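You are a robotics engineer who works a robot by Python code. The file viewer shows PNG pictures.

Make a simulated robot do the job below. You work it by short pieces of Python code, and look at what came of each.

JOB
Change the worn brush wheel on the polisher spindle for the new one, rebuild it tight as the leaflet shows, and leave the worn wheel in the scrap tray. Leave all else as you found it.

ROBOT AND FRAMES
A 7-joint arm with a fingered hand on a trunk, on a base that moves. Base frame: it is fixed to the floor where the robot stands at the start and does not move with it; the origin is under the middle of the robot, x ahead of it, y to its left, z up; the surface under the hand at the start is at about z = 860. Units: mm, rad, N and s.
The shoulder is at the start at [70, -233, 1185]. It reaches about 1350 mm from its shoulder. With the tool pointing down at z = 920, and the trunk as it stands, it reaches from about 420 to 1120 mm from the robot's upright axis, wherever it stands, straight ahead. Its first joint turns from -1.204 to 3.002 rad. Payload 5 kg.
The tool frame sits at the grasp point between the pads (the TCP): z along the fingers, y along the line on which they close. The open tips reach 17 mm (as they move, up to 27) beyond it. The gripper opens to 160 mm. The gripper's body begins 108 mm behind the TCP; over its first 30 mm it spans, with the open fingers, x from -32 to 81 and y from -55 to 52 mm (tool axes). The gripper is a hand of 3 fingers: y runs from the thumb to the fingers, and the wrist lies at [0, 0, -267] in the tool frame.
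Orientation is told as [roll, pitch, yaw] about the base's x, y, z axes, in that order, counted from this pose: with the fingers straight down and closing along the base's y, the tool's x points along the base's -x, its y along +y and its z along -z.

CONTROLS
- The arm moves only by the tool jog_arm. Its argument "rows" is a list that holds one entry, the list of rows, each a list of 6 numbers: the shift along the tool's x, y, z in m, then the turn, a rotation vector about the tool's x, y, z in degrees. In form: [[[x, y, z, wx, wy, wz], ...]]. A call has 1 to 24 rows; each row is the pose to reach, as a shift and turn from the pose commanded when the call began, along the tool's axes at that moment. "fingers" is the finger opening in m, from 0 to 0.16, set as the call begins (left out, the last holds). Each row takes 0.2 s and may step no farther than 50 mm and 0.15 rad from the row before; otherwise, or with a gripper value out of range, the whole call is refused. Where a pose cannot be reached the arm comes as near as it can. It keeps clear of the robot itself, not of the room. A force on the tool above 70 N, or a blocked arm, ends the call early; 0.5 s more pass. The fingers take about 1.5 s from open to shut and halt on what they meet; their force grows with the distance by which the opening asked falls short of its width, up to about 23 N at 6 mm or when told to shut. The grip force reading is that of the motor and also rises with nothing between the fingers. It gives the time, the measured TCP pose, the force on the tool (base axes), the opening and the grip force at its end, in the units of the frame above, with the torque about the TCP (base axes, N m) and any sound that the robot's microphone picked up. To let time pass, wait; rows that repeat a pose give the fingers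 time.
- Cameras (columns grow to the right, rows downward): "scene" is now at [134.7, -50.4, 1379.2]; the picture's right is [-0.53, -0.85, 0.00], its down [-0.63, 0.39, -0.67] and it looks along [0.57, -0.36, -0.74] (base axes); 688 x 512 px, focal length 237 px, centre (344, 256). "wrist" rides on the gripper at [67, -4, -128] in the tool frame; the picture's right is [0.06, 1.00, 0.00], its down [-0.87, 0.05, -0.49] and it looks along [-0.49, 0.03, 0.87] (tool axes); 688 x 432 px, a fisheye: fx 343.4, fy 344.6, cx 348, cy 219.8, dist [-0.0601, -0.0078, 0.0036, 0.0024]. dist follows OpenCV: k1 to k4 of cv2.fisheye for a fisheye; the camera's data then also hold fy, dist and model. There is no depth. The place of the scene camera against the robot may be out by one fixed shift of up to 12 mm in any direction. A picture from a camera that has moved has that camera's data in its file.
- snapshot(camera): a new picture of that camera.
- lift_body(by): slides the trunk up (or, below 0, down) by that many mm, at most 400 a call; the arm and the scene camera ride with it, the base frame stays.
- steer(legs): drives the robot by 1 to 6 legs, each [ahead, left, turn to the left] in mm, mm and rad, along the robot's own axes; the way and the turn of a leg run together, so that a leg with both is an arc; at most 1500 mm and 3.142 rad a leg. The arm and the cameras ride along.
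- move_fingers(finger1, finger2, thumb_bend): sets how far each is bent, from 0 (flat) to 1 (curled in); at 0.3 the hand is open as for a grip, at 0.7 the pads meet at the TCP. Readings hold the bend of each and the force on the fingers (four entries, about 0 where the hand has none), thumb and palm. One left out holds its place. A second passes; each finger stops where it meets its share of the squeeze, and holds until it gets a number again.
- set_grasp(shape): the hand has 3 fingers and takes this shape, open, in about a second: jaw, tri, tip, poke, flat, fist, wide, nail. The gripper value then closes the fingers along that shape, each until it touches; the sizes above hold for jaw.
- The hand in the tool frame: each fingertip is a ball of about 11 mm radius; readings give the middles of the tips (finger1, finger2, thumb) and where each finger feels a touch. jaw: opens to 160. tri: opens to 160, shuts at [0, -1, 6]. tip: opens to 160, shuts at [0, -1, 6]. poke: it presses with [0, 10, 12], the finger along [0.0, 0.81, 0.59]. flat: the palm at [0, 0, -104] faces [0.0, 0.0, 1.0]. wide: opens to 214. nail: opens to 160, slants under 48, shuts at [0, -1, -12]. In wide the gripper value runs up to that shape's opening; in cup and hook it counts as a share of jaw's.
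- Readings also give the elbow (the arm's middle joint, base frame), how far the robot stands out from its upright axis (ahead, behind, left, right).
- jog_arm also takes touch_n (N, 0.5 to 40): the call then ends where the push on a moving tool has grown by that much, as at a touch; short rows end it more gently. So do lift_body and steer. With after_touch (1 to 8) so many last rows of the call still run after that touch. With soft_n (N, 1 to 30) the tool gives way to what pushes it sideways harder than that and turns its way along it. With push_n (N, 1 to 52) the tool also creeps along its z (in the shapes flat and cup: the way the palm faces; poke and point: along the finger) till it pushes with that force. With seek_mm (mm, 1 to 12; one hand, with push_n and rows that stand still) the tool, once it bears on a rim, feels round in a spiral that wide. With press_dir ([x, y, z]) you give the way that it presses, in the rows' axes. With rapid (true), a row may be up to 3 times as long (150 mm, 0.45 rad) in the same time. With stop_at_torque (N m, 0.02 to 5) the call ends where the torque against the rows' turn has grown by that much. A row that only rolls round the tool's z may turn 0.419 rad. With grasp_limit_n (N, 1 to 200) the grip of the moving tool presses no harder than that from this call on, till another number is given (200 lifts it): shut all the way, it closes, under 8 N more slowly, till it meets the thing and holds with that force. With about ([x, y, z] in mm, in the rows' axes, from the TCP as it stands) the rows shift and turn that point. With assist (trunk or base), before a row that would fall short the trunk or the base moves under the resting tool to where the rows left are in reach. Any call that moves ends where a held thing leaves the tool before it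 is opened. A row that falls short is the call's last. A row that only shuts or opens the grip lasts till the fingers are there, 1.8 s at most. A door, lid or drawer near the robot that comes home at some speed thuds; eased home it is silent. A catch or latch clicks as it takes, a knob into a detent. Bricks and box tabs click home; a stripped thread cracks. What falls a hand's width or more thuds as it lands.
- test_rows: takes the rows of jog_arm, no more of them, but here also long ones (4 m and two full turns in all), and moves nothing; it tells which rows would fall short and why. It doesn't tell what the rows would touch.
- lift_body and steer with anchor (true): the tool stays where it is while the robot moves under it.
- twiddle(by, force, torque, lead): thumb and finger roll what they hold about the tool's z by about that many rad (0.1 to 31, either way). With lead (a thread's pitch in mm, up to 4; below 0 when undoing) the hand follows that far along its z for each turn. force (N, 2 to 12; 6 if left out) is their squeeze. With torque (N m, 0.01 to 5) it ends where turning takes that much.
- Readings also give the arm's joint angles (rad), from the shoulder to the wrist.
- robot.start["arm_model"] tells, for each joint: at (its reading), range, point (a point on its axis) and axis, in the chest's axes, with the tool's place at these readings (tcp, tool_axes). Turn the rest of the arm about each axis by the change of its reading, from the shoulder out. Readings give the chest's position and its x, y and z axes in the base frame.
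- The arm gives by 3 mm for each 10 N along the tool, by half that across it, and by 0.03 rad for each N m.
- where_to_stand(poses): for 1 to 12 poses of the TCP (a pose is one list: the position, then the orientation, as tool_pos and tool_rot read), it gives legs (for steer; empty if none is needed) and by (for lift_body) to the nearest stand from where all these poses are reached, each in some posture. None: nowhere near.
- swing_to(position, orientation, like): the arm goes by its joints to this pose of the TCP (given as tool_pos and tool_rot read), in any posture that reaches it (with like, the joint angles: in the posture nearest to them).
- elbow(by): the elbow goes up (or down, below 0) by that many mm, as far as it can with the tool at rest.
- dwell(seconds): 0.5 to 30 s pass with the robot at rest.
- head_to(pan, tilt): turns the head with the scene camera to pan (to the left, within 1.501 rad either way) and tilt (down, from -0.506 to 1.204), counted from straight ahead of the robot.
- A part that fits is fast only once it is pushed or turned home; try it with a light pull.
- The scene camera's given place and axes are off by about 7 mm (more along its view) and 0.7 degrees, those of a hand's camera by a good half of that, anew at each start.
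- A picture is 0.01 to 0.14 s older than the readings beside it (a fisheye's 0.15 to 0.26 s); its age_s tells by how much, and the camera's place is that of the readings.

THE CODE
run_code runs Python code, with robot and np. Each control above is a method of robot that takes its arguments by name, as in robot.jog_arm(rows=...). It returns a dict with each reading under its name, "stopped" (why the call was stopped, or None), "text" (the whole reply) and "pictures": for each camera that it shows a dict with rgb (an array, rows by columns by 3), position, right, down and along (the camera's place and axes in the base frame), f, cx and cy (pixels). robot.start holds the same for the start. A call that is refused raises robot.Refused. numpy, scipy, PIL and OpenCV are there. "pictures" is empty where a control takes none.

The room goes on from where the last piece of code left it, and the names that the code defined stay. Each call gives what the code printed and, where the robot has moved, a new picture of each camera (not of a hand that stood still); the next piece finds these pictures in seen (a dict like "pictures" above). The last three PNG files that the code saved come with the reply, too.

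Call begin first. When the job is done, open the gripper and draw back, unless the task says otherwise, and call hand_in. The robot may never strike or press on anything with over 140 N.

Request:
begin()

```text
The code runs in /workdir/runs/start0.
t: 0.0
tool_pos: [647.6, 247.5, 1073.0]
tool_rot: [-0.001, 0.002, -0.001]
force: [0.3, 0.0, -0.7]
moment: [-0.05, -0.02, -0.01]
grip_width: 160.1
grip_force: 0.1
shape: jaw
bend: [0.3, 0.3, 0.3]
finger forces: [0.0, 0.1, 0.0, 0.0, 0.1, 0.0]
fingertips: [[15.3, 90.5, 6.0], [-15.0, 90.3, 6.0], [-0.8, -92.4, 5.5]]
joint angles: [2.082, -0.033, -1.674, 1.587, -1.442, 0.506, 1.627]
elbow: [561.6, -177.0, 1456.7]
trunk travel left (down, up): [-575.0, 365.0]
robot x, y, heading: [-2.8, 1.7, 0.0]
stands out: [701.0, 280.0, 350.0, 306.0]
chest position: [5.6, -0.8, 1184.6]
chest axes: [[1.0, 0.0, -0.0046], [0.0, 1.0, 0.0008], [0.0046, -0.0008, 1.0]]
head pan, tilt: [-0.562, 0.833]
at 0 s; pictures: scene, wrist
```

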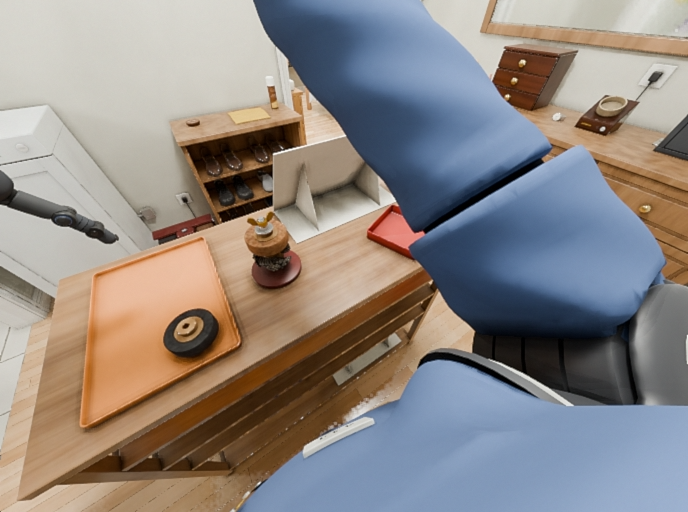

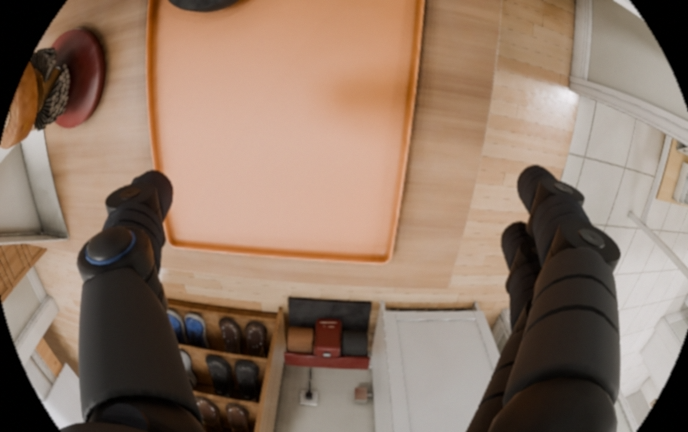

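```python
import numpy as np, cv2
from PIL import Image
print(robot.start.keys())
for k,v in robot.start.items():
    if k not in ('pictures','text'): print(k, v)
for k,p in robot.start['pictures'].items():
    print(k,{a:b for a,b in p.items() if a!='rgb'})
im=robot.start['pictures']['scene']['rgb']
Image.fromarray(im[120:380,140:440]).resize((1200,1040),Image.LANCZOS).save('a.png')
```

```text
dict_keys(['stopped', 'text', 't', 'tool_pos', 'tool_rot', 'force', 'moment', 'grip_width', 'grip_force', 'shape', 'bend', 'finger forces', 'fingertips', 'joint angles', 'elbow', 'trunk travel left (down, up)', 'robot x, y, heading', 'stands out', 'chest position', 'chest axes', 'head pan, tilt', 'pictures', 'arm_model'])
stopped None
t 0.0
tool_pos [647.6, 247.5, 1073.0]
tool_rot [-0.001, 0.002, -0.001]
force [0.3, 0.0, -0.7]
moment [-0.05, -0.02, -0.01]
grip_width 160.1
grip_force 0.1
shape jaw
bend [0.3, 0.3, 0.3]
finger forces [0.0, 0.1, 0.0, 0.0, 0.1, 0.0]
fingertips [[15.3, 90.5, 6.0], [-15.0, 90.3, 6.0], [-0.8, -92.4, 5.5]]
joint angles [2.082, -0.033, -1.674, 1.587, -1.442, 0.506, 1.627]
elbow [561.6, -177.0, 1456.7]
trunk travel left (down, up) [-575.0, 365.0]
robot x, y, heading [-2.8, 1.7, 0.0]
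stands out [701.0, 280.0, 350.0, 306.0]
chest position [5.6, -0.8, 1184.6]
chest axes [[1.0, 0.0, -0.0046], [0.0, 1.0, 0.0008], [0.0046, -0.0008, 1.0]]
head pan, tilt [-0.562, 0.833]
arm_model {'at': [2.08305, -0.03351, -1.67395, 1.5865, -1.44112, 0.50649, 1.62647], 'range': [[-1.15192, 2.96706], [-0.40143, 2.56563], [-2.56563, 2.56563], [0.03491, 2.51327], [-1.46608, 1.46608], [-2.00713, 2.00713], [-3.00197, 3.00197]], 'point': [[64.6, -144.3, 1.0], [64.6, -232.3, 1.0], [211.0, -226.6, 84.2], [553.4, -175.8, 274.3], [589.7, 247.4, 244.2], [636.0, 249.8, 162.2], [636.4, 249.8, 107.2]], 'axis': [[0.0, -1.0, 0.0008], [0.494, -0.0007, -0.8694], [0.869, 0.0338, 0.4937], [-0.4944, 0.1036, 0.863], [0.8692, 0.0495, 0.492], [-0.0557, 0.9984, -0.002], [0.008, -0.0016, -1.0]], 'slides': [False, False, False, False, False, False, False], 'tcp': [638.1, 249.4, -104.5], 'tool_axes': [[-1.0, -0.0002, -0.008], [-0.0001, 1.0, -0.0016], [0.008, -0.0016, -1.0]]}
scene {'position': array([ 134.7,  -50.4, 1379.2]), 'right': array([-0.5323, -0.8466,  0.0018]), 'down': array([-0.6289,  0.3941, -0.6702]), 'along': array([ 0.5667, -0.3578, -0.7422]), 'f': 236.8, 'cx': 344.0, 'cy': 256.0, 'age_s': 0.083}
wrist {'position': array([ 582.2,  243.2, 1200.7]), 'right': array([-0.062 ,  0.998 , -0.0013]), 'down': array([0.8697, 0.0548, 0.4906]), 'along': array([ 0.4898,  0.0293, -0.8714]), 'f': 343.4, 'cx': 348.0, 'cy': 219.8, 'fy': 344.6, 'dist': array([-0.0601, -0.0078,  0.0036,  0.0024]), 'model': 'fisheye', 'age_s': 0.254}
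at 0 s; pictures: a.png
```

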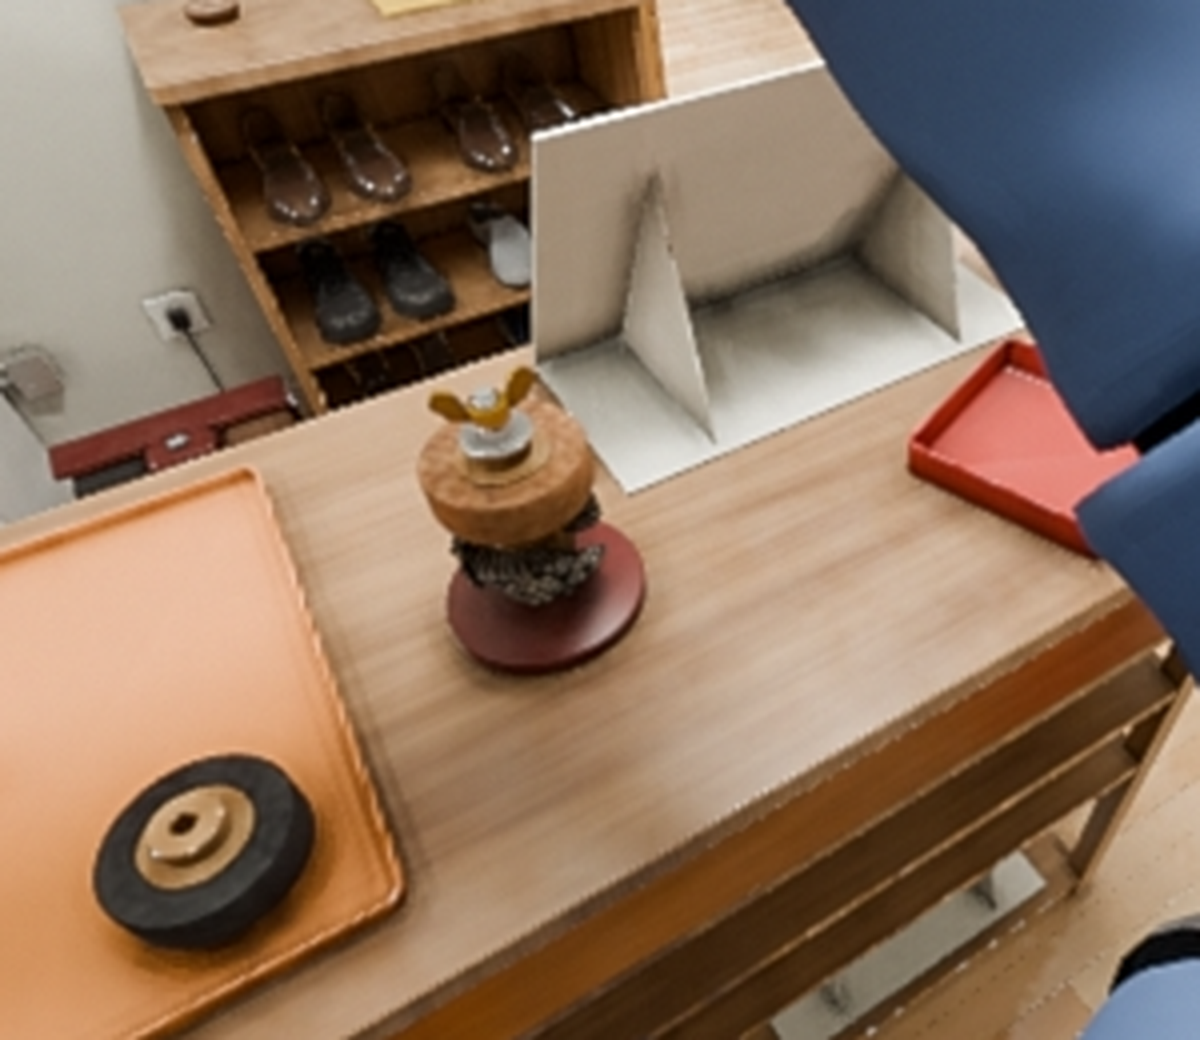

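```python
from scipy.spatial.transform import Rotation as Rot
def ray(p,u,v):
    if p.get('model')=='fisheye':
        K=np.array([[p['f'],0,p['cx']],[0,p['fy'],p['cy']],[0,0,1.]])
        x=(u-p['cx'])/p['f']; y=(v-p['cy'])/p['fy']
        td=np.hypot(x,y); th=td; k=p['dist']
        for i in range(30):
            f=th*(1+k[0]*th**2+k[1]*th**4+k[2]*th**6+k[3]*th**8)-td
            df=1+3*k[0]*th**2+5*k[1]*th**4+7*k[2]*th**6+9*k[3]*th**8
            th-=f/df
        s=np.sin(th)/td if td>1e-9 else 1
        d=np.array([x*s,y*s,np.cos(th)])
    else:
        d=np.array([(u-p['cx'])/p['f'],(v-p['cy'])/p['f'],1.]); d/=np.linalg.norm(d)
    return np.array(p['position'],float), d[0]*np.array(p['right'])+d[1]*np.array(p['down'])+d[2]*np.array(p['along'])
def hit(p,u,v,z):
    o,d=ray(p,u,v); return o+d*(z-o[2])/d[2]
def proj(p,X):
    X=np.atleast_2d(np.array(X,float))-np.array(p['position'])
    x=X@np.array(p['right']); y=X@np.array(p['down']); z=X@np.array(p['along'])
    if p.get('model')=='fisheye':
        r=np.hypot(x,y)+1e-12; th=np.arctan2(r,z); k=p['dist']
        td=th*(1+k[0]*th**2+k[1]*th**4+k[2]*th**6+k[3]*th**8)
        return np.stack([p['cx']+p['f']*td*x/r,p['cy']+p['fy']*td*y/r],1)
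    return np.stack([p['cx']+p['f']*x/z,p['cy']+p['f']*y/z],1)
def tri(obs):
    A=np.zeros((3,3));b=np.zeros(3);rs=[]
    for p,u,v in obs:
        o,d=ray(p,u,v); M=np.eye(3)-np.outer(d,d); A+=M; b+=M@o; rs.append((o,M))
    X=np.linalg.solve(A,b)
    return X,[round(float(np.linalg.norm(M@(X-o))),2) for o,M in rs]
R0=np.diag([-1.,1,-1])
def rpy2R(rpy): return Rot.from_euler('xyz',rpy).as_matrix()@R0
def R2rpy(R): return Rot.from_matrix(R@R0.T).as_euler('xyz')
def crop(p,x0,y0,x1,y1,s,name):
    im=p['rgb'] if isinstance(p,dict) else p
    Image.fromarray(im[y0:y1,x0:x1]).resize((int((x1-x0)*s),int((y1-y0)*s)),Image.BICUBIC).save(name)
np.set_printoptions(precision=3,suppress=True)
S0=robot.start['pictures']['scene']; W0=robot.start['pictures']['wrist']
for n,(u,v) in dict(base=(276,270),new=(190,335),trayA=(82,428),trayB=(241,346),trayC=(203,236),trayD=(93,272),leafA=(297,243),leafB=(273,211),leafC=(395,201),red1=(367,237),red2=(393,208),red3=(412,258),tab1=(18,500),tab2=(60,279),tab3=(432,280)).items():
    print(n,hit(S0,u,v,860))
print(tri([(S0,276,270),(W0,75,78)]))
print(tri([(S0,203,236),(W0,168,244)]))
print(tri([(S0,93,272),(W0,390,261)]))
r=robot.head_to(pan=0.0,tilt=0.7)
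print(r['text'])
```

```text
base [ 587.558 -111.05   860.   ]
new [512.204 123.705 860.   ]
trayA [429.454 314.497 860.   ]
trayB [425.709  32.981 860.   ]
trayC [843.006  35.051 860.   ]
trayD [850.582 321.999 860.   ]
leafA [ 654.718 -205.92   860.   ]
leafB [ 848.318 -201.302  860.   ]
leafC [ 664.511 -609.92   860.   ]
red1 [ 561.269 -406.202  860.   ]
red2 [ 635.099 -575.505  860.   ]
red3 [ 418.518 -465.557  860.   ]
tab1 [370.375 388.685 860.   ]
tab2 [868.495 395.917 860.   ]
tab3 [ 330.426 -456.079  860.   ]
(array([ 584.912, -110.727,  862.996]), [0.07, 0.07])
(array([809.167,  31.03 , 884.353]), [0.38, 0.38])
(array([811.632, 303.789, 886.315]), [2.14, 2.14])
t: 1.4
tool_pos: [648.0, 247.2, 1073.0]
tool_rot: [-0.001, 0.002, -0.001]
force: [-0.7, 0.0, 0.4]
moment: [0.04, 0.0, 0.01]
grip_width: 160.1
grip_force: 0.1
shape: jaw
bend: [0.3, 0.3, 0.3]
finger forces: [0.0, 0.0, 0.0, 0.1, 0.1, 0.1]
fingertips: [[15.3, 90.5, 6.0], [-15.0, 90.3, 6.0], [-0.8, -92.4, 5.5]]
joint angles: [2.082, -0.033, -1.674, 1.587, -1.442, 0.506, 1.625]
elbow: [561.6, -177.0, 1456.7]
trunk travel left (down, up): [-575.0, 365.0]
robot x, y, heading: [-2.8, 1.7, 0.0]
stands out: [702.0, 280.0, 350.0, 305.0]
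chest position: [5.6, -0.8, 1184.6]
chest axes: [[1.0, 0.0, -0.0046], [0.0, 1.0, 0.0008], [0.0046, -0.0008, 1.0]]
head pan, tilt: [-0.002, 0.7]
at 1 s; pictures: scene, wrist
```

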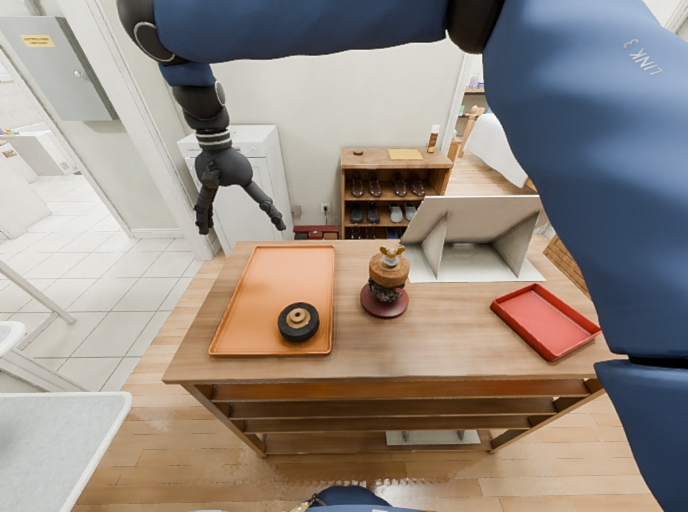

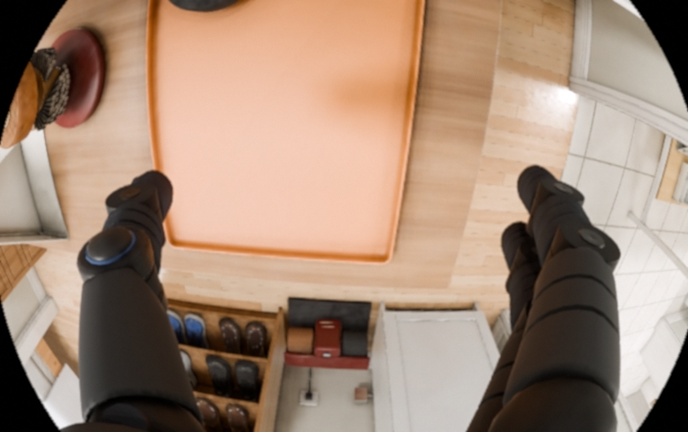

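```python
S1=seen['scene']
crop(S1,340,170,620,380,4.5,'a.png')
crop(S1,350,235,425,325,12,'b.png')
print({a:b for a,b in S1.items() if a!='rgb'})
for n,(u,v) in dict(base=(385,300),leafA=(410,282),leafC=(546,280),tabFL=(163,381),tabBL=(237,242)).items():
    print(n,hit(S1,u,v,860))
print(tri([(S0,273,153),(S1,425,196)]))
```

```text
{'position': array([ 156.7,   -1.3, 1391.9]), 'right': array([-0.002, -1.   , -0.001]), 'down': array([-0.648,  0.002, -0.762]), 'along': array([ 0.762, -0.001, -0.648]), 'f': 236.8, 'cx': 344.0, 'cy': 256.0, 'age_s': 0.092}
base [ 588.776 -118.289  860.   ]
leafA [ 658.596 -204.389  860.   ]
leafC [ 666.024 -627.078  860.   ]
tabFL [370.265 386.219 860.   ]
tabBL [864.048 396.951 860.   ]
(array([ 742.505, -218.192, 1104.421]), [0.55, 0.55])
at 1 s; pictures: a.png, b.png
```

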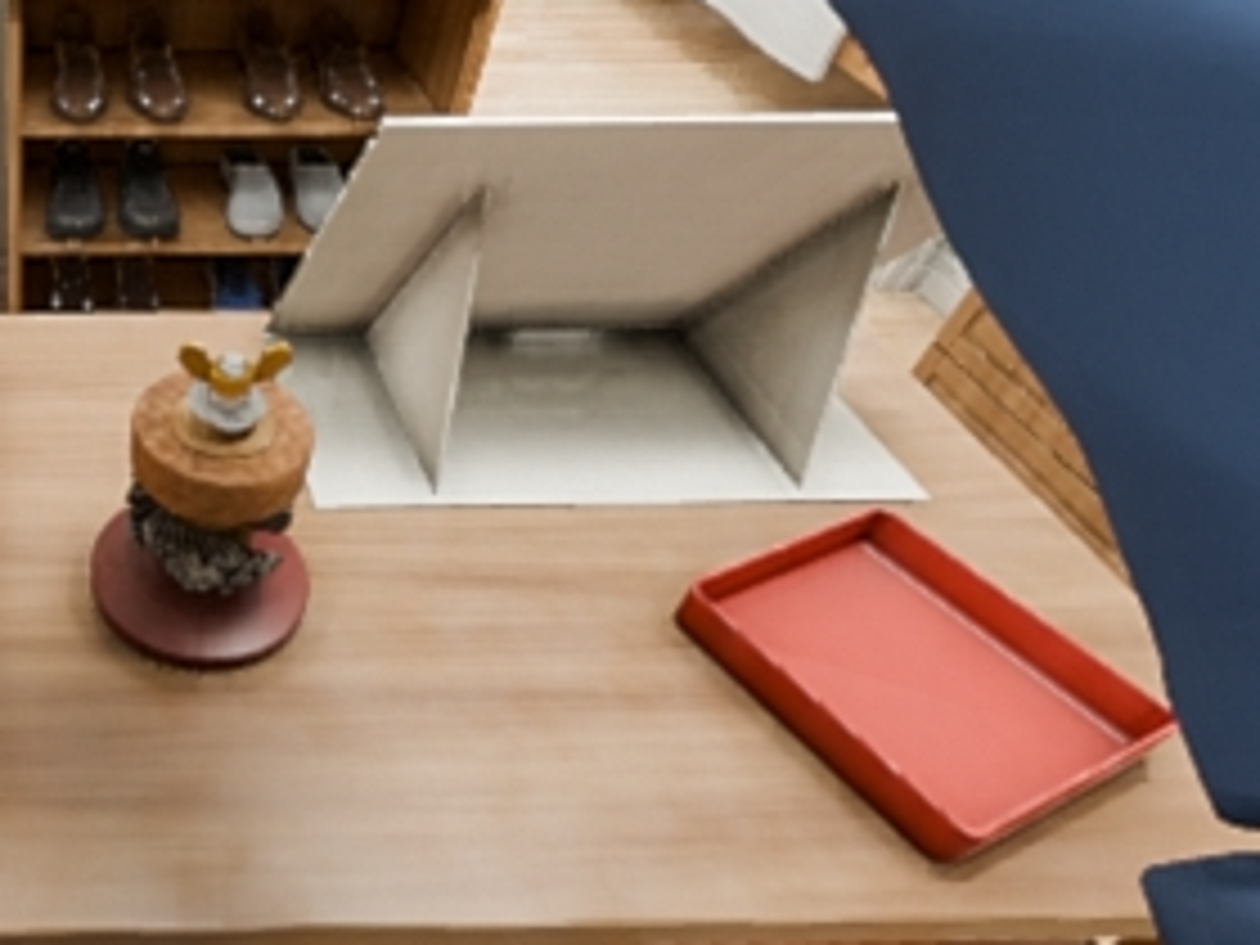

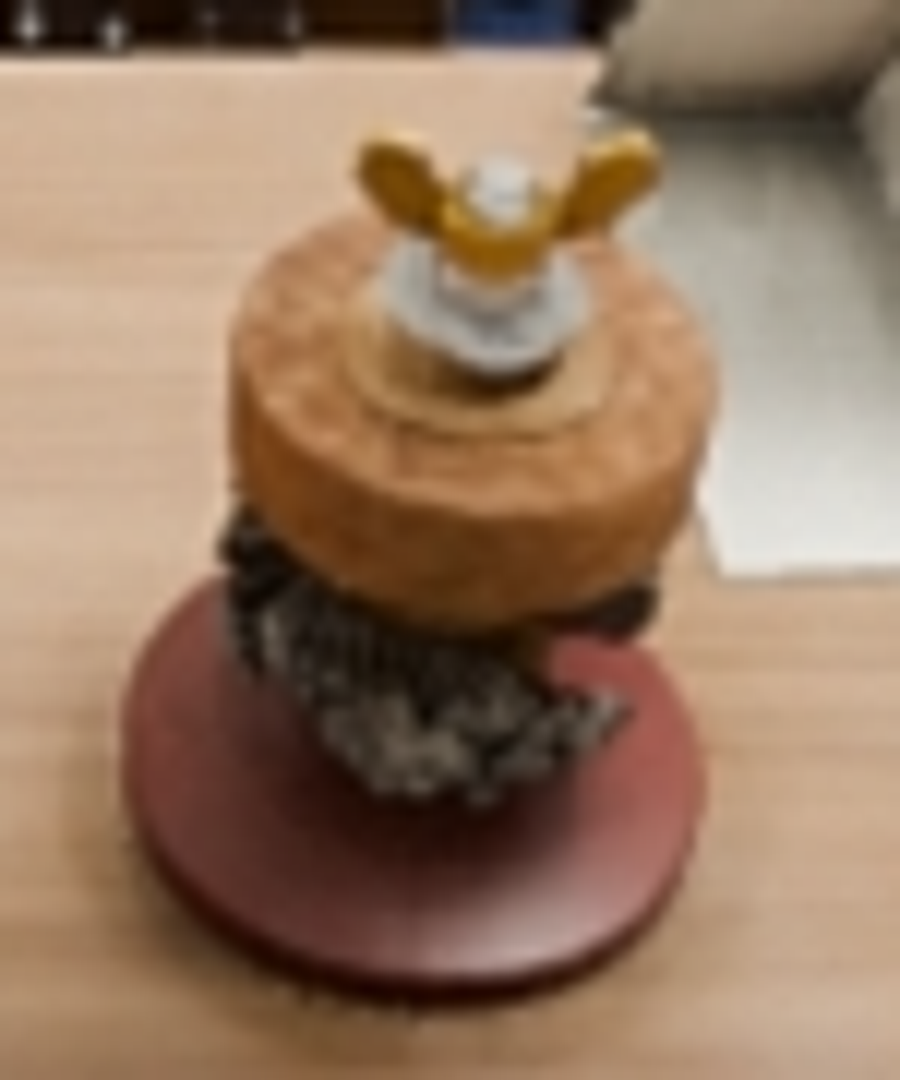

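```python
last={'r':r}
def upd(r): last['r']=r; return r
def cur():
    r=last['r']; return np.array(r['tool_pos'],float), rpy2R(r['tool_rot'])
def Rz(a): return Rot.from_rotvec([0,0,a]).as_matrix()
def Ry(a): return Rot.from_rotvec([0,a,0]).as_matrix()
def Rx(a): return Rot.from_rotvec([a,0,0]).as_matrix()
def down(yaw): return Rz(yaw)@R0
def mkrows(poses,p0=None,Rc=None):
    if p0 is None: p0,Rc=cur()
    rows=[]
    for p,R in poses:
        s=Rc.T@(np.array(p)-p0)/1000
        w=np.degrees(Rot.from_matrix(Rc.T@R).as_rotvec())
        rows.append([float(x) for x in list(s)+list(w)])
    return rows
def interp(p0,Ra,p1,Rb,step=40,astep=0.12,nmin=1):
    rv=Rot.from_matrix(Rb@Ra.T).as_rotvec()
    n=int(max(nmin,np.ceil(np.linalg.norm(p1-p0)/step),np.ceil(np.linalg.norm(rv)/astep)))
    return [(p0+(p1-p0)*i/n,Rot.from_rotvec(rv*i/n).as_matrix()@Ra) for i in range(1,n+1)]
def brief(r):
    print('t',r['t'],'pos',r['tool_pos'],'rot',r['tool_rot'],'F',r['force'],'M',r['moment'],'w',r['grip_width'],'gf',r['grip_force'],'stop',r['stopped'])
def move(p=None,R=None,step=40,astep=0.12,quiet=False,hold=0,**kw):
    p0,Ra=cur()
    p=p0 if p is None else np.array(p,float); R=Ra if R is None else R
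    ps=interp(p0,Ra,p,R,step,astep)
    ps+= [ps[-1]]*hold
    while ps:
        ch,ps=ps[:24],ps[24:]
        r=upd(robot.jog_arm(rows=[mkrows(ch)],**kw))
        if r['stopped']: break
    if not quiet: brief(r)
    return r
def test(poses):
    r=robot.test_rows(rows=[mkrows(poses)]); print(r['text']); return r
p0,Ra=cur()
test([([648,247,1260],down(0)),([800,0,1260],down(1.5)),([1020,-415,1260],down(3.1)),([1020,-415,1120],down(3.1))])
print(robot.where_to_stand(poses=[[1020,-415,1120,0,0,3.1]])['text'])
```

```text
would fall short: row 3, 4 (row 3: joint 3, 5 at its end (1 is at the shoulder); short by 193.0 mm and 0.646 rad; the last pose is in reach with the trunk moved by 50.0 mm; with assist the robot looks for a place from which the rows are in reach)
fingertips at the last pose, as now bent (base frame): [[1031.0, -504.0, 1116.0], [1001.0, -503.0, 1115.0], [1023.0, -321.0, 1118.0]]
legs: [[75.0, 0.0, 0.0], [0.0, 0.0, 0.262]]
by: 0.0
at 1 s; pictures: scene, wrist
```

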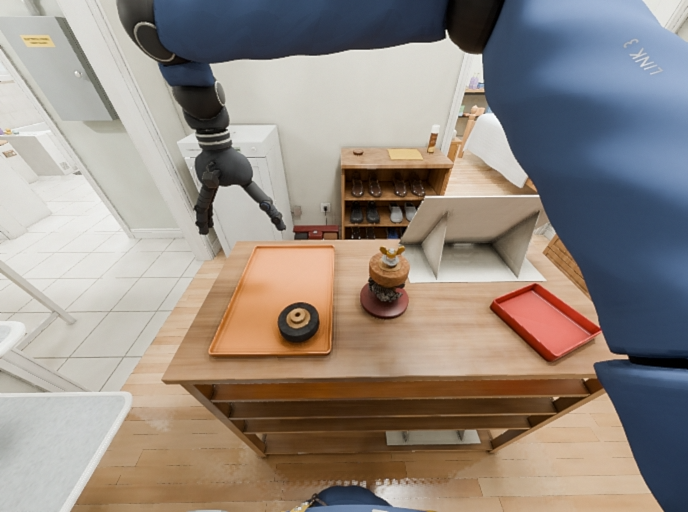

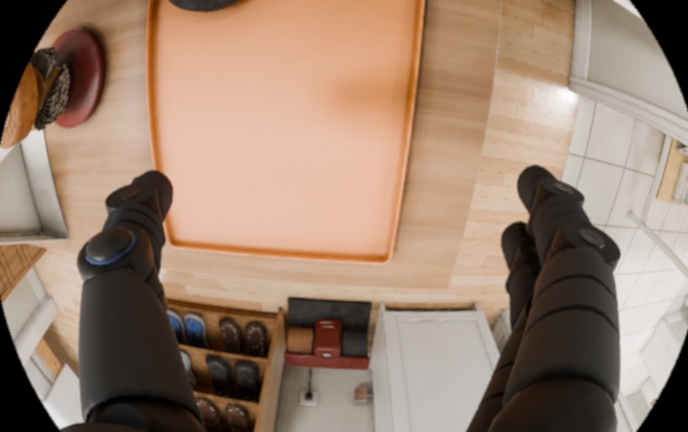

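```python
r=upd(robot.lift_body(by=220)); brief(r); print(r['joint angles'],r['elbow'])
test([([800,0,1290],down(1.5)),([1020,-415,1260],down(3.1)),([1020,-415,1120],down(3.1))])
test([([800,0,1290],down(-1.5)),([1020,-415,1260],down(-3.1)),([1020,-415,1120],down(-3.1))])
```

```text
t 4.6 pos [649.2, 245.6, 1293.3] rot [-0.001, 0.002, -0.001] F [-0.5, 0.0, 0.5] M [0.01, 0.0, 0.01] w 160.1 gf 0.2 stop None
[2.084, -0.033, -1.674, 1.588, -1.44, 0.508, 1.628] [560.2, -179.8, 1675.4]
every row is in reach
fingertips at the last pose, as now bent (base frame): [[1030.0, -502.0, 1115.0], [1000.0, -501.0, 1115.0], [1022.0, -320.0, 1117.0]]
would fall short: row 2, 3 (row 2: joint 5, 7 at its end (1 is at the shoulder); short by 288.0 mm and 0.977 rad; another posture of the arm reaches the last pose; with assist the robot looks for a place from which the rows are in reach)
fingertips at the last pose, as now bent (base frame): [[1038.0, -501.0, 1115.0], [1008.0, -502.0, 1115.0], [1015.0, -320.0, 1117.0]]
at 5 s; pictures: scene, wrist
```

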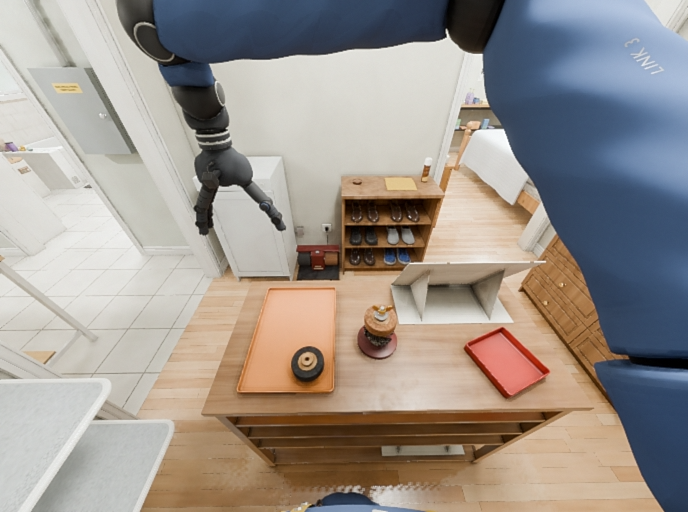

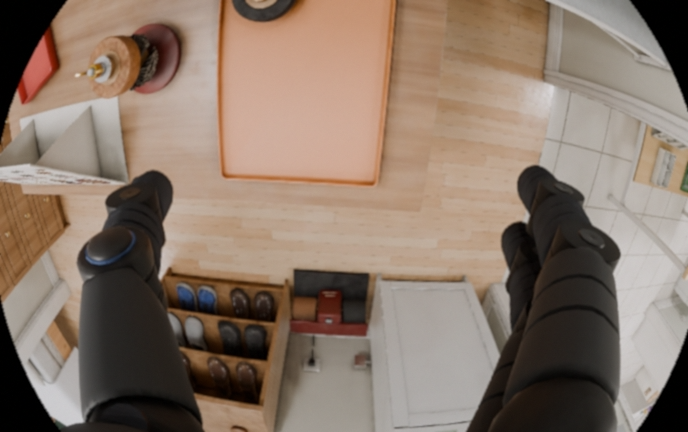

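```python
S2=seen['scene'];W2=seen['wrist']
print(tri([(S1,425,196),(S2,421,263)]))
r=move([800,0,1290],down(1.5))
if not r['stopped']:
    r=move([1020,-415,1260],down(3.1))
print(r['joint angles'],r['elbow'])
```

```text
(array([ 694.784, -218.875, 1127.75 ]), [17.1, 17.1])
t 8.4 pos [794.9, 2.3, 1293.9] rot [0.0, -0.004, 1.501] F [1.1, 0.6, 0.1] M [-0.01, 0.02, 0.01] w 160.2 gf 0.2 stop None
t 12.3 pos [1022.7, -410.8, 1258.4] rot [0.004, 0.004, 3.1] F [-0.3, 1.0, -0.6] M [-0.01, 0.0, 0.0] w 160.2 gf 0.2 stop None
[2.056, 0.305, -2.553, 0.789, -1.314, 0.881, -2.731] [563.3, -386.2, 1630.7]
at 12 s; pictures: scene, wrist
```

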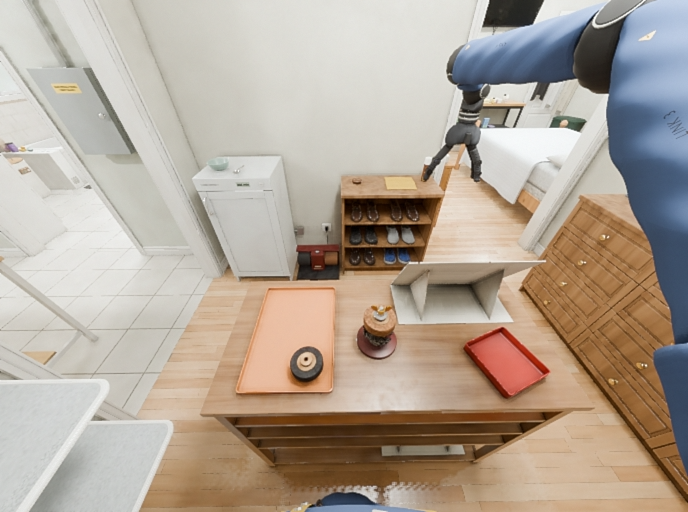

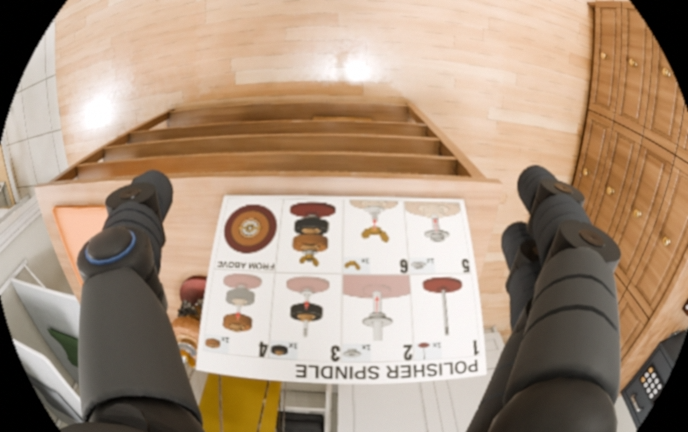

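```python
W3=seen['wrist']
Image.fromarray(W3['rgb'][180:400,180:510][::-1,::-1]).resize((1320,880),Image.BICUBIC).save('a.png')
Rt=Ry(0.55)@down(3.1)
print(Rt)
test([([1000,-415,1150],down(3.1)),([930,-415,1010],Rt)])
```

```text
[[ 0.852 -0.035 -0.523]
 [-0.042 -0.999  0.   ]
 [-0.522  0.022 -0.853]]
would fall short: row 2 (row 2: joint 3, 5 at its end (1 is at the shoulder); short by 94.0 mm and 0.349 rad; no clear posture reaches the last pose from here; it does with the base 100.0 mm ahead and 0.0 to the left; it does with the tool turned by [-0.017, -0.262, 0.0] rad about the base axes; with assist the robot looks for a place from which the rows are in reach)
fingertips at the last pose, as now bent (base frame): [[936.0, -509.0, 1001.0], [911.0, -508.0, 1016.0], [931.0, -326.0, 1005.0]]
at 12 s; pictures: scene, wrist, a.png
```

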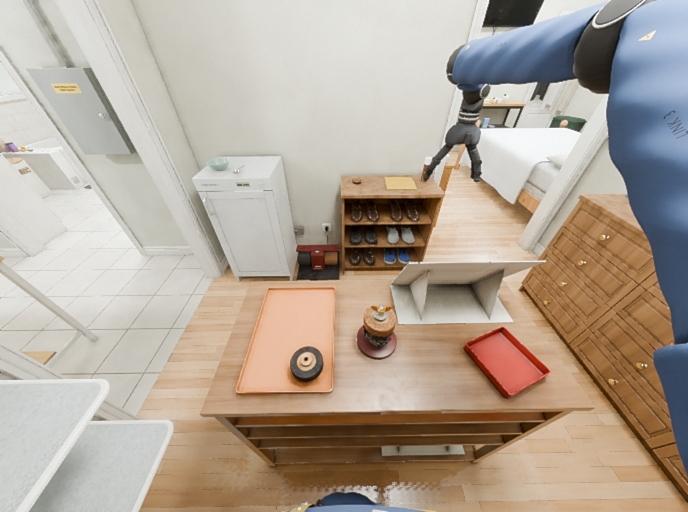

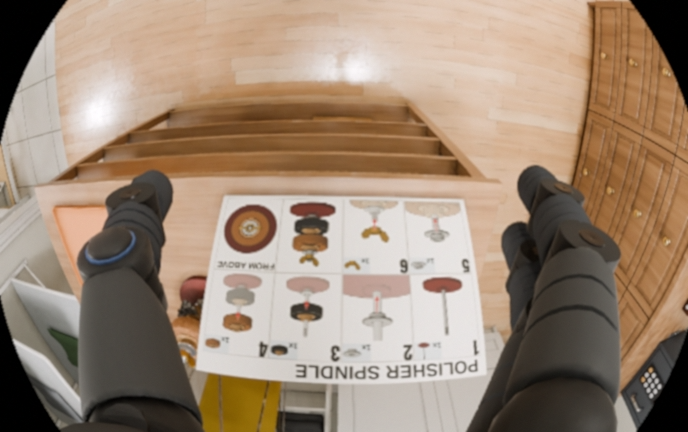

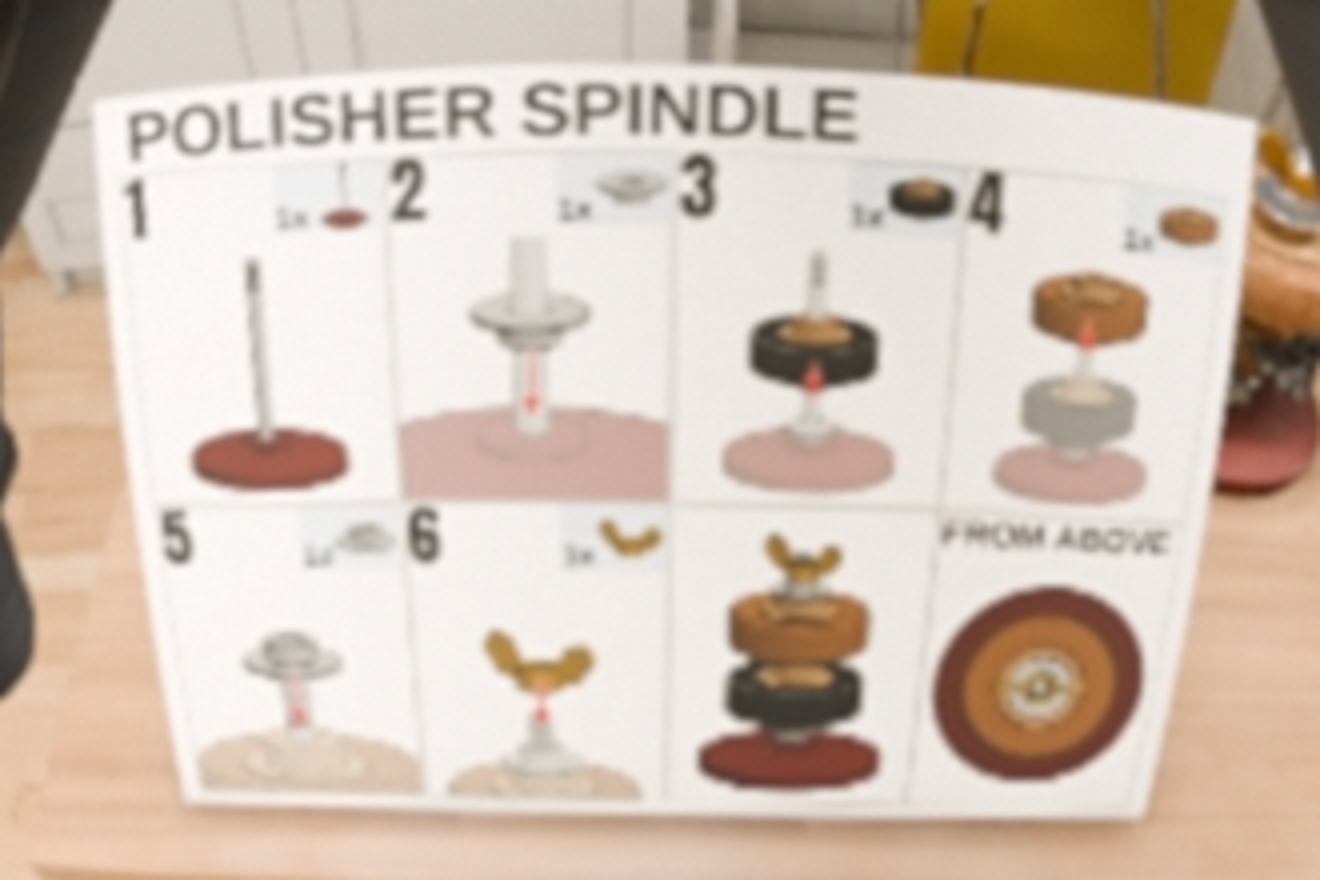

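```python
for uv in [(223,196),(463,199),(486,375),(196,370)]:
    print(hit(W3,*uv,862),ray(W3,*uv)[1])
print(tri([(S2,421,263),(W3,196,370)]), tri([(S2,545,262),(W3,486,375)]))
Rt=Ry(0.25)@down(3.1)
test([([1000,-415,1150],down(3.1)),([900,-415,1040],Rt)])
```

```text
[ 842.993 -196.83   862.   ] [-0.402  0.346 -0.848]
[ 843.51  -620.767  862.   ] [-0.402 -0.344 -0.849]
[ 284.934 -832.805  862.   ] [-0.768 -0.403 -0.497]
[292.423  14.642 862.   ] [-0.765  0.407 -0.5  ]
(array([ 697.8  , -220.068, 1131.02 ]), [16.91, 16.91]) (array([ 696.344, -616.459, 1128.188]), [0.34, 0.34])
every row is in reach
fingertips at the last pose, as now bent (base frame): [[909.0, -509.0, 1033.0], [880.0, -508.0, 1041.0], [902.0, -326.0, 1036.0]]
at 12 s; pictures: scene, wrist
```

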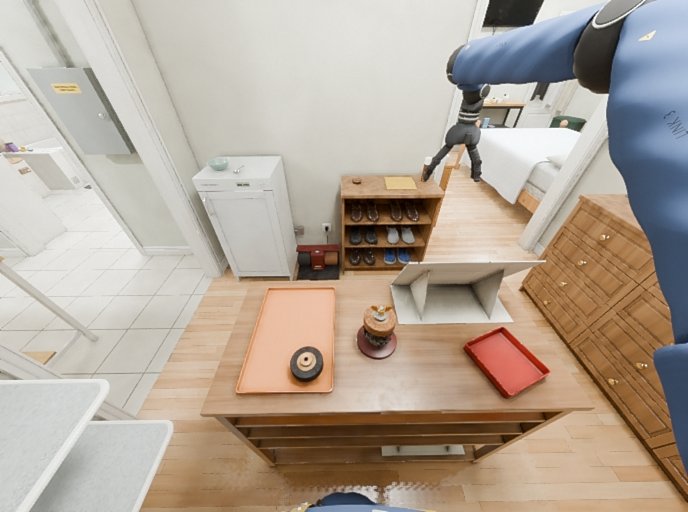

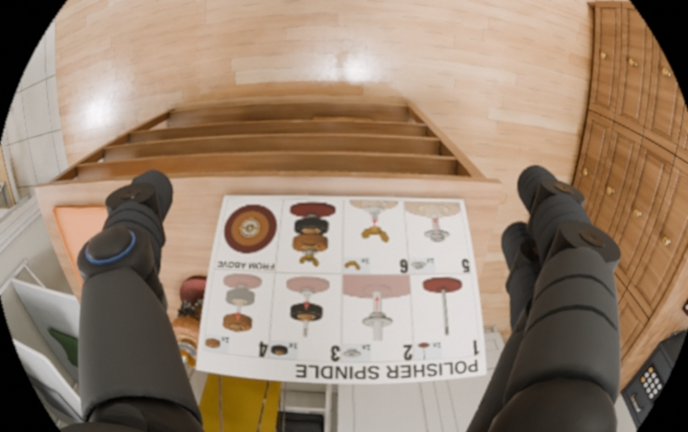

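```python
r=move([1000,-415,1150],down(3.1))
r=move([855,-415,1030],Rt)
print(r['joint angles'],r['elbow'])
W4=robot.snapshot(camera='wrist')['pictures']['wrist']
Image.fromarray(W4['rgb'][::-1,::-1]).resize((1376,864),Image.BICUBIC).save('a.png')
```

```text
t 14.1 pos [999.3, -419.1, 1153.4] rot [-0.001, 0.0, 3.099] F [0.3, 0.5, -0.1] M [-0.06, -0.03, 0.02] w 160.2 gf 0.0 stop None
t 15.6 pos [853.7, -418.0, 1028.9] rot [0.014, -0.256, 3.098] F [1.1, 0.6, 0.0] M [0.02, 0.02, -0.03] w 160.2 gf 0.1 stop None
[1.937, 0.541, -2.424, 1.267, -1.257, 0.635, -2.499] [541.6, -503.5, 1552.6]
at 16 s; pictures: scene, wrist, a.png
```

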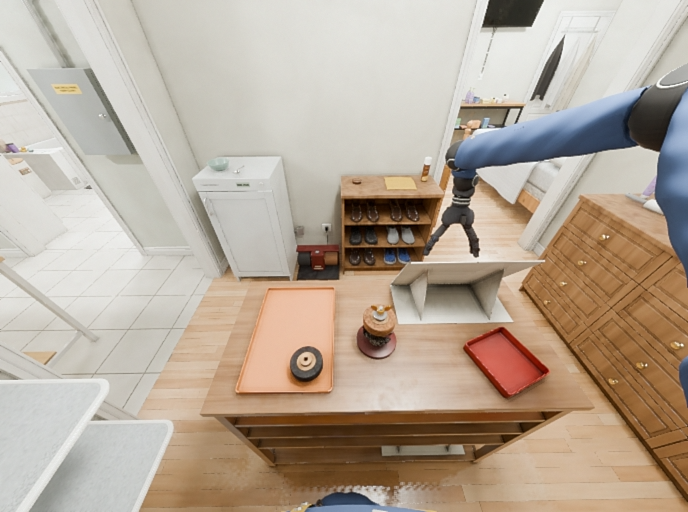

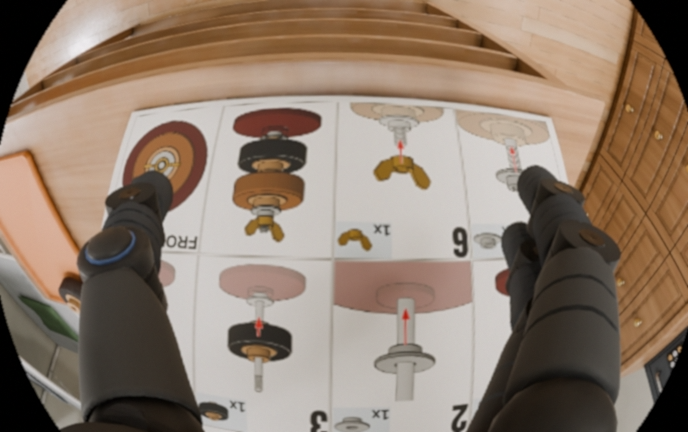

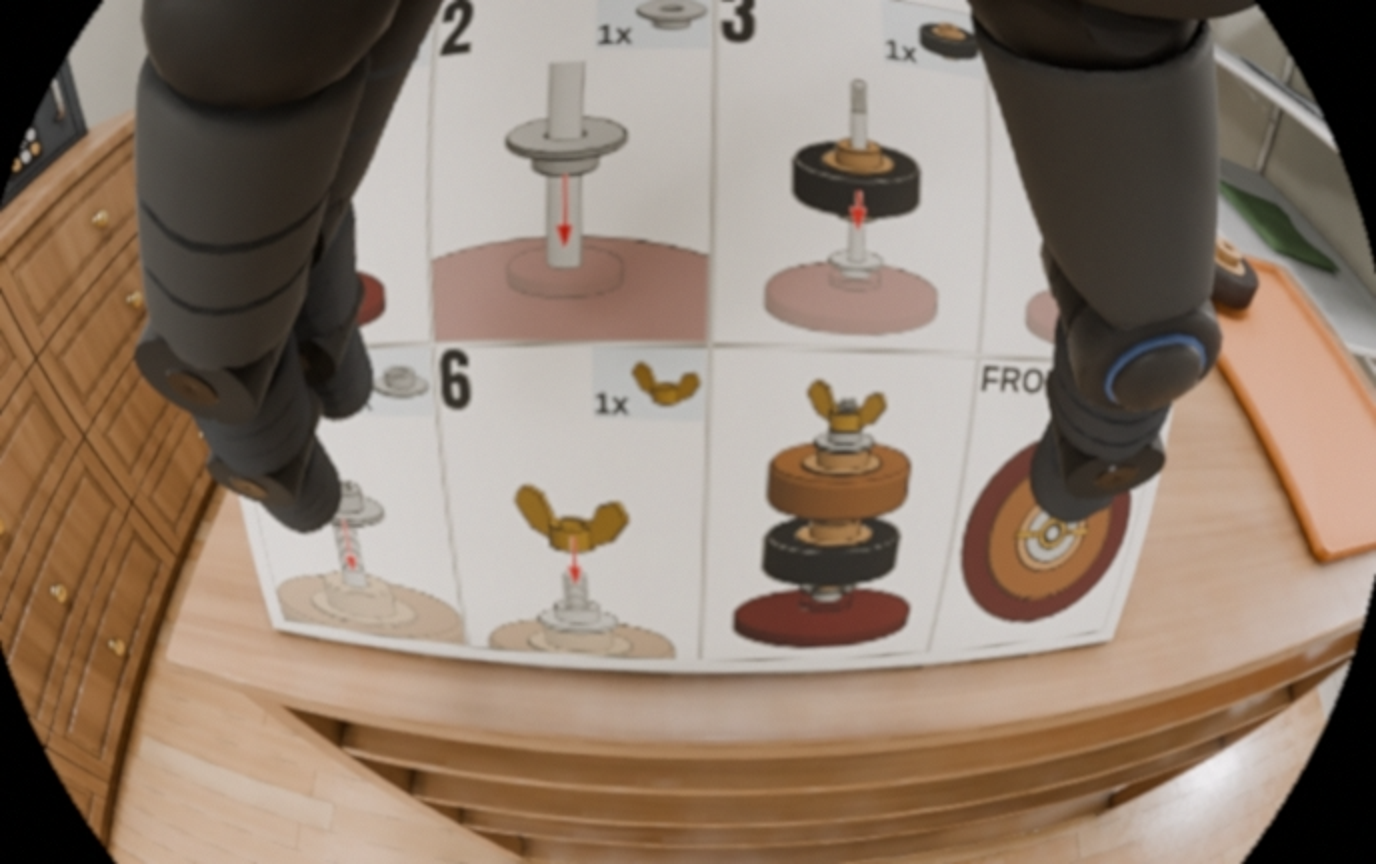

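```python
r=move([855,-320,1030],Rt)
W5=robot.snapshot(camera='wrist')['pictures']['wrist']
Image.fromarray(W5['rgb'][80:432,170:520][::-1,::-1]).resize((1225,1232),Image.BICUBIC).save('a.png')
r=move([855,-520,1030],Rt)
W6=robot.snapshot(camera='wrist')['pictures']['wrist']
Image.fromarray(W6['rgb'][80:432,170:520][::-1,::-1]).resize((1225,1232),Image.BICUBIC).save('b.png')
```

```text
t 16.7 pos [856.9, -317.2, 1031.9] rot [0.013, -0.247, 3.1] F [0.6, 0.6, 0.4] M [0.01, -0.02, -0.01] w 160.2 gf 0.0 stop None
t 18.3 pos [856.4, -519.0, 1028.6] rot [0.003, -0.249, 3.1] F [1.0, -0.3, 1.1] M [-0.01, 0.01, -0.01] w 160.2 gf 0.0 stop None
at 18 s; pictures: scene, wrist, a.png, b.png
```

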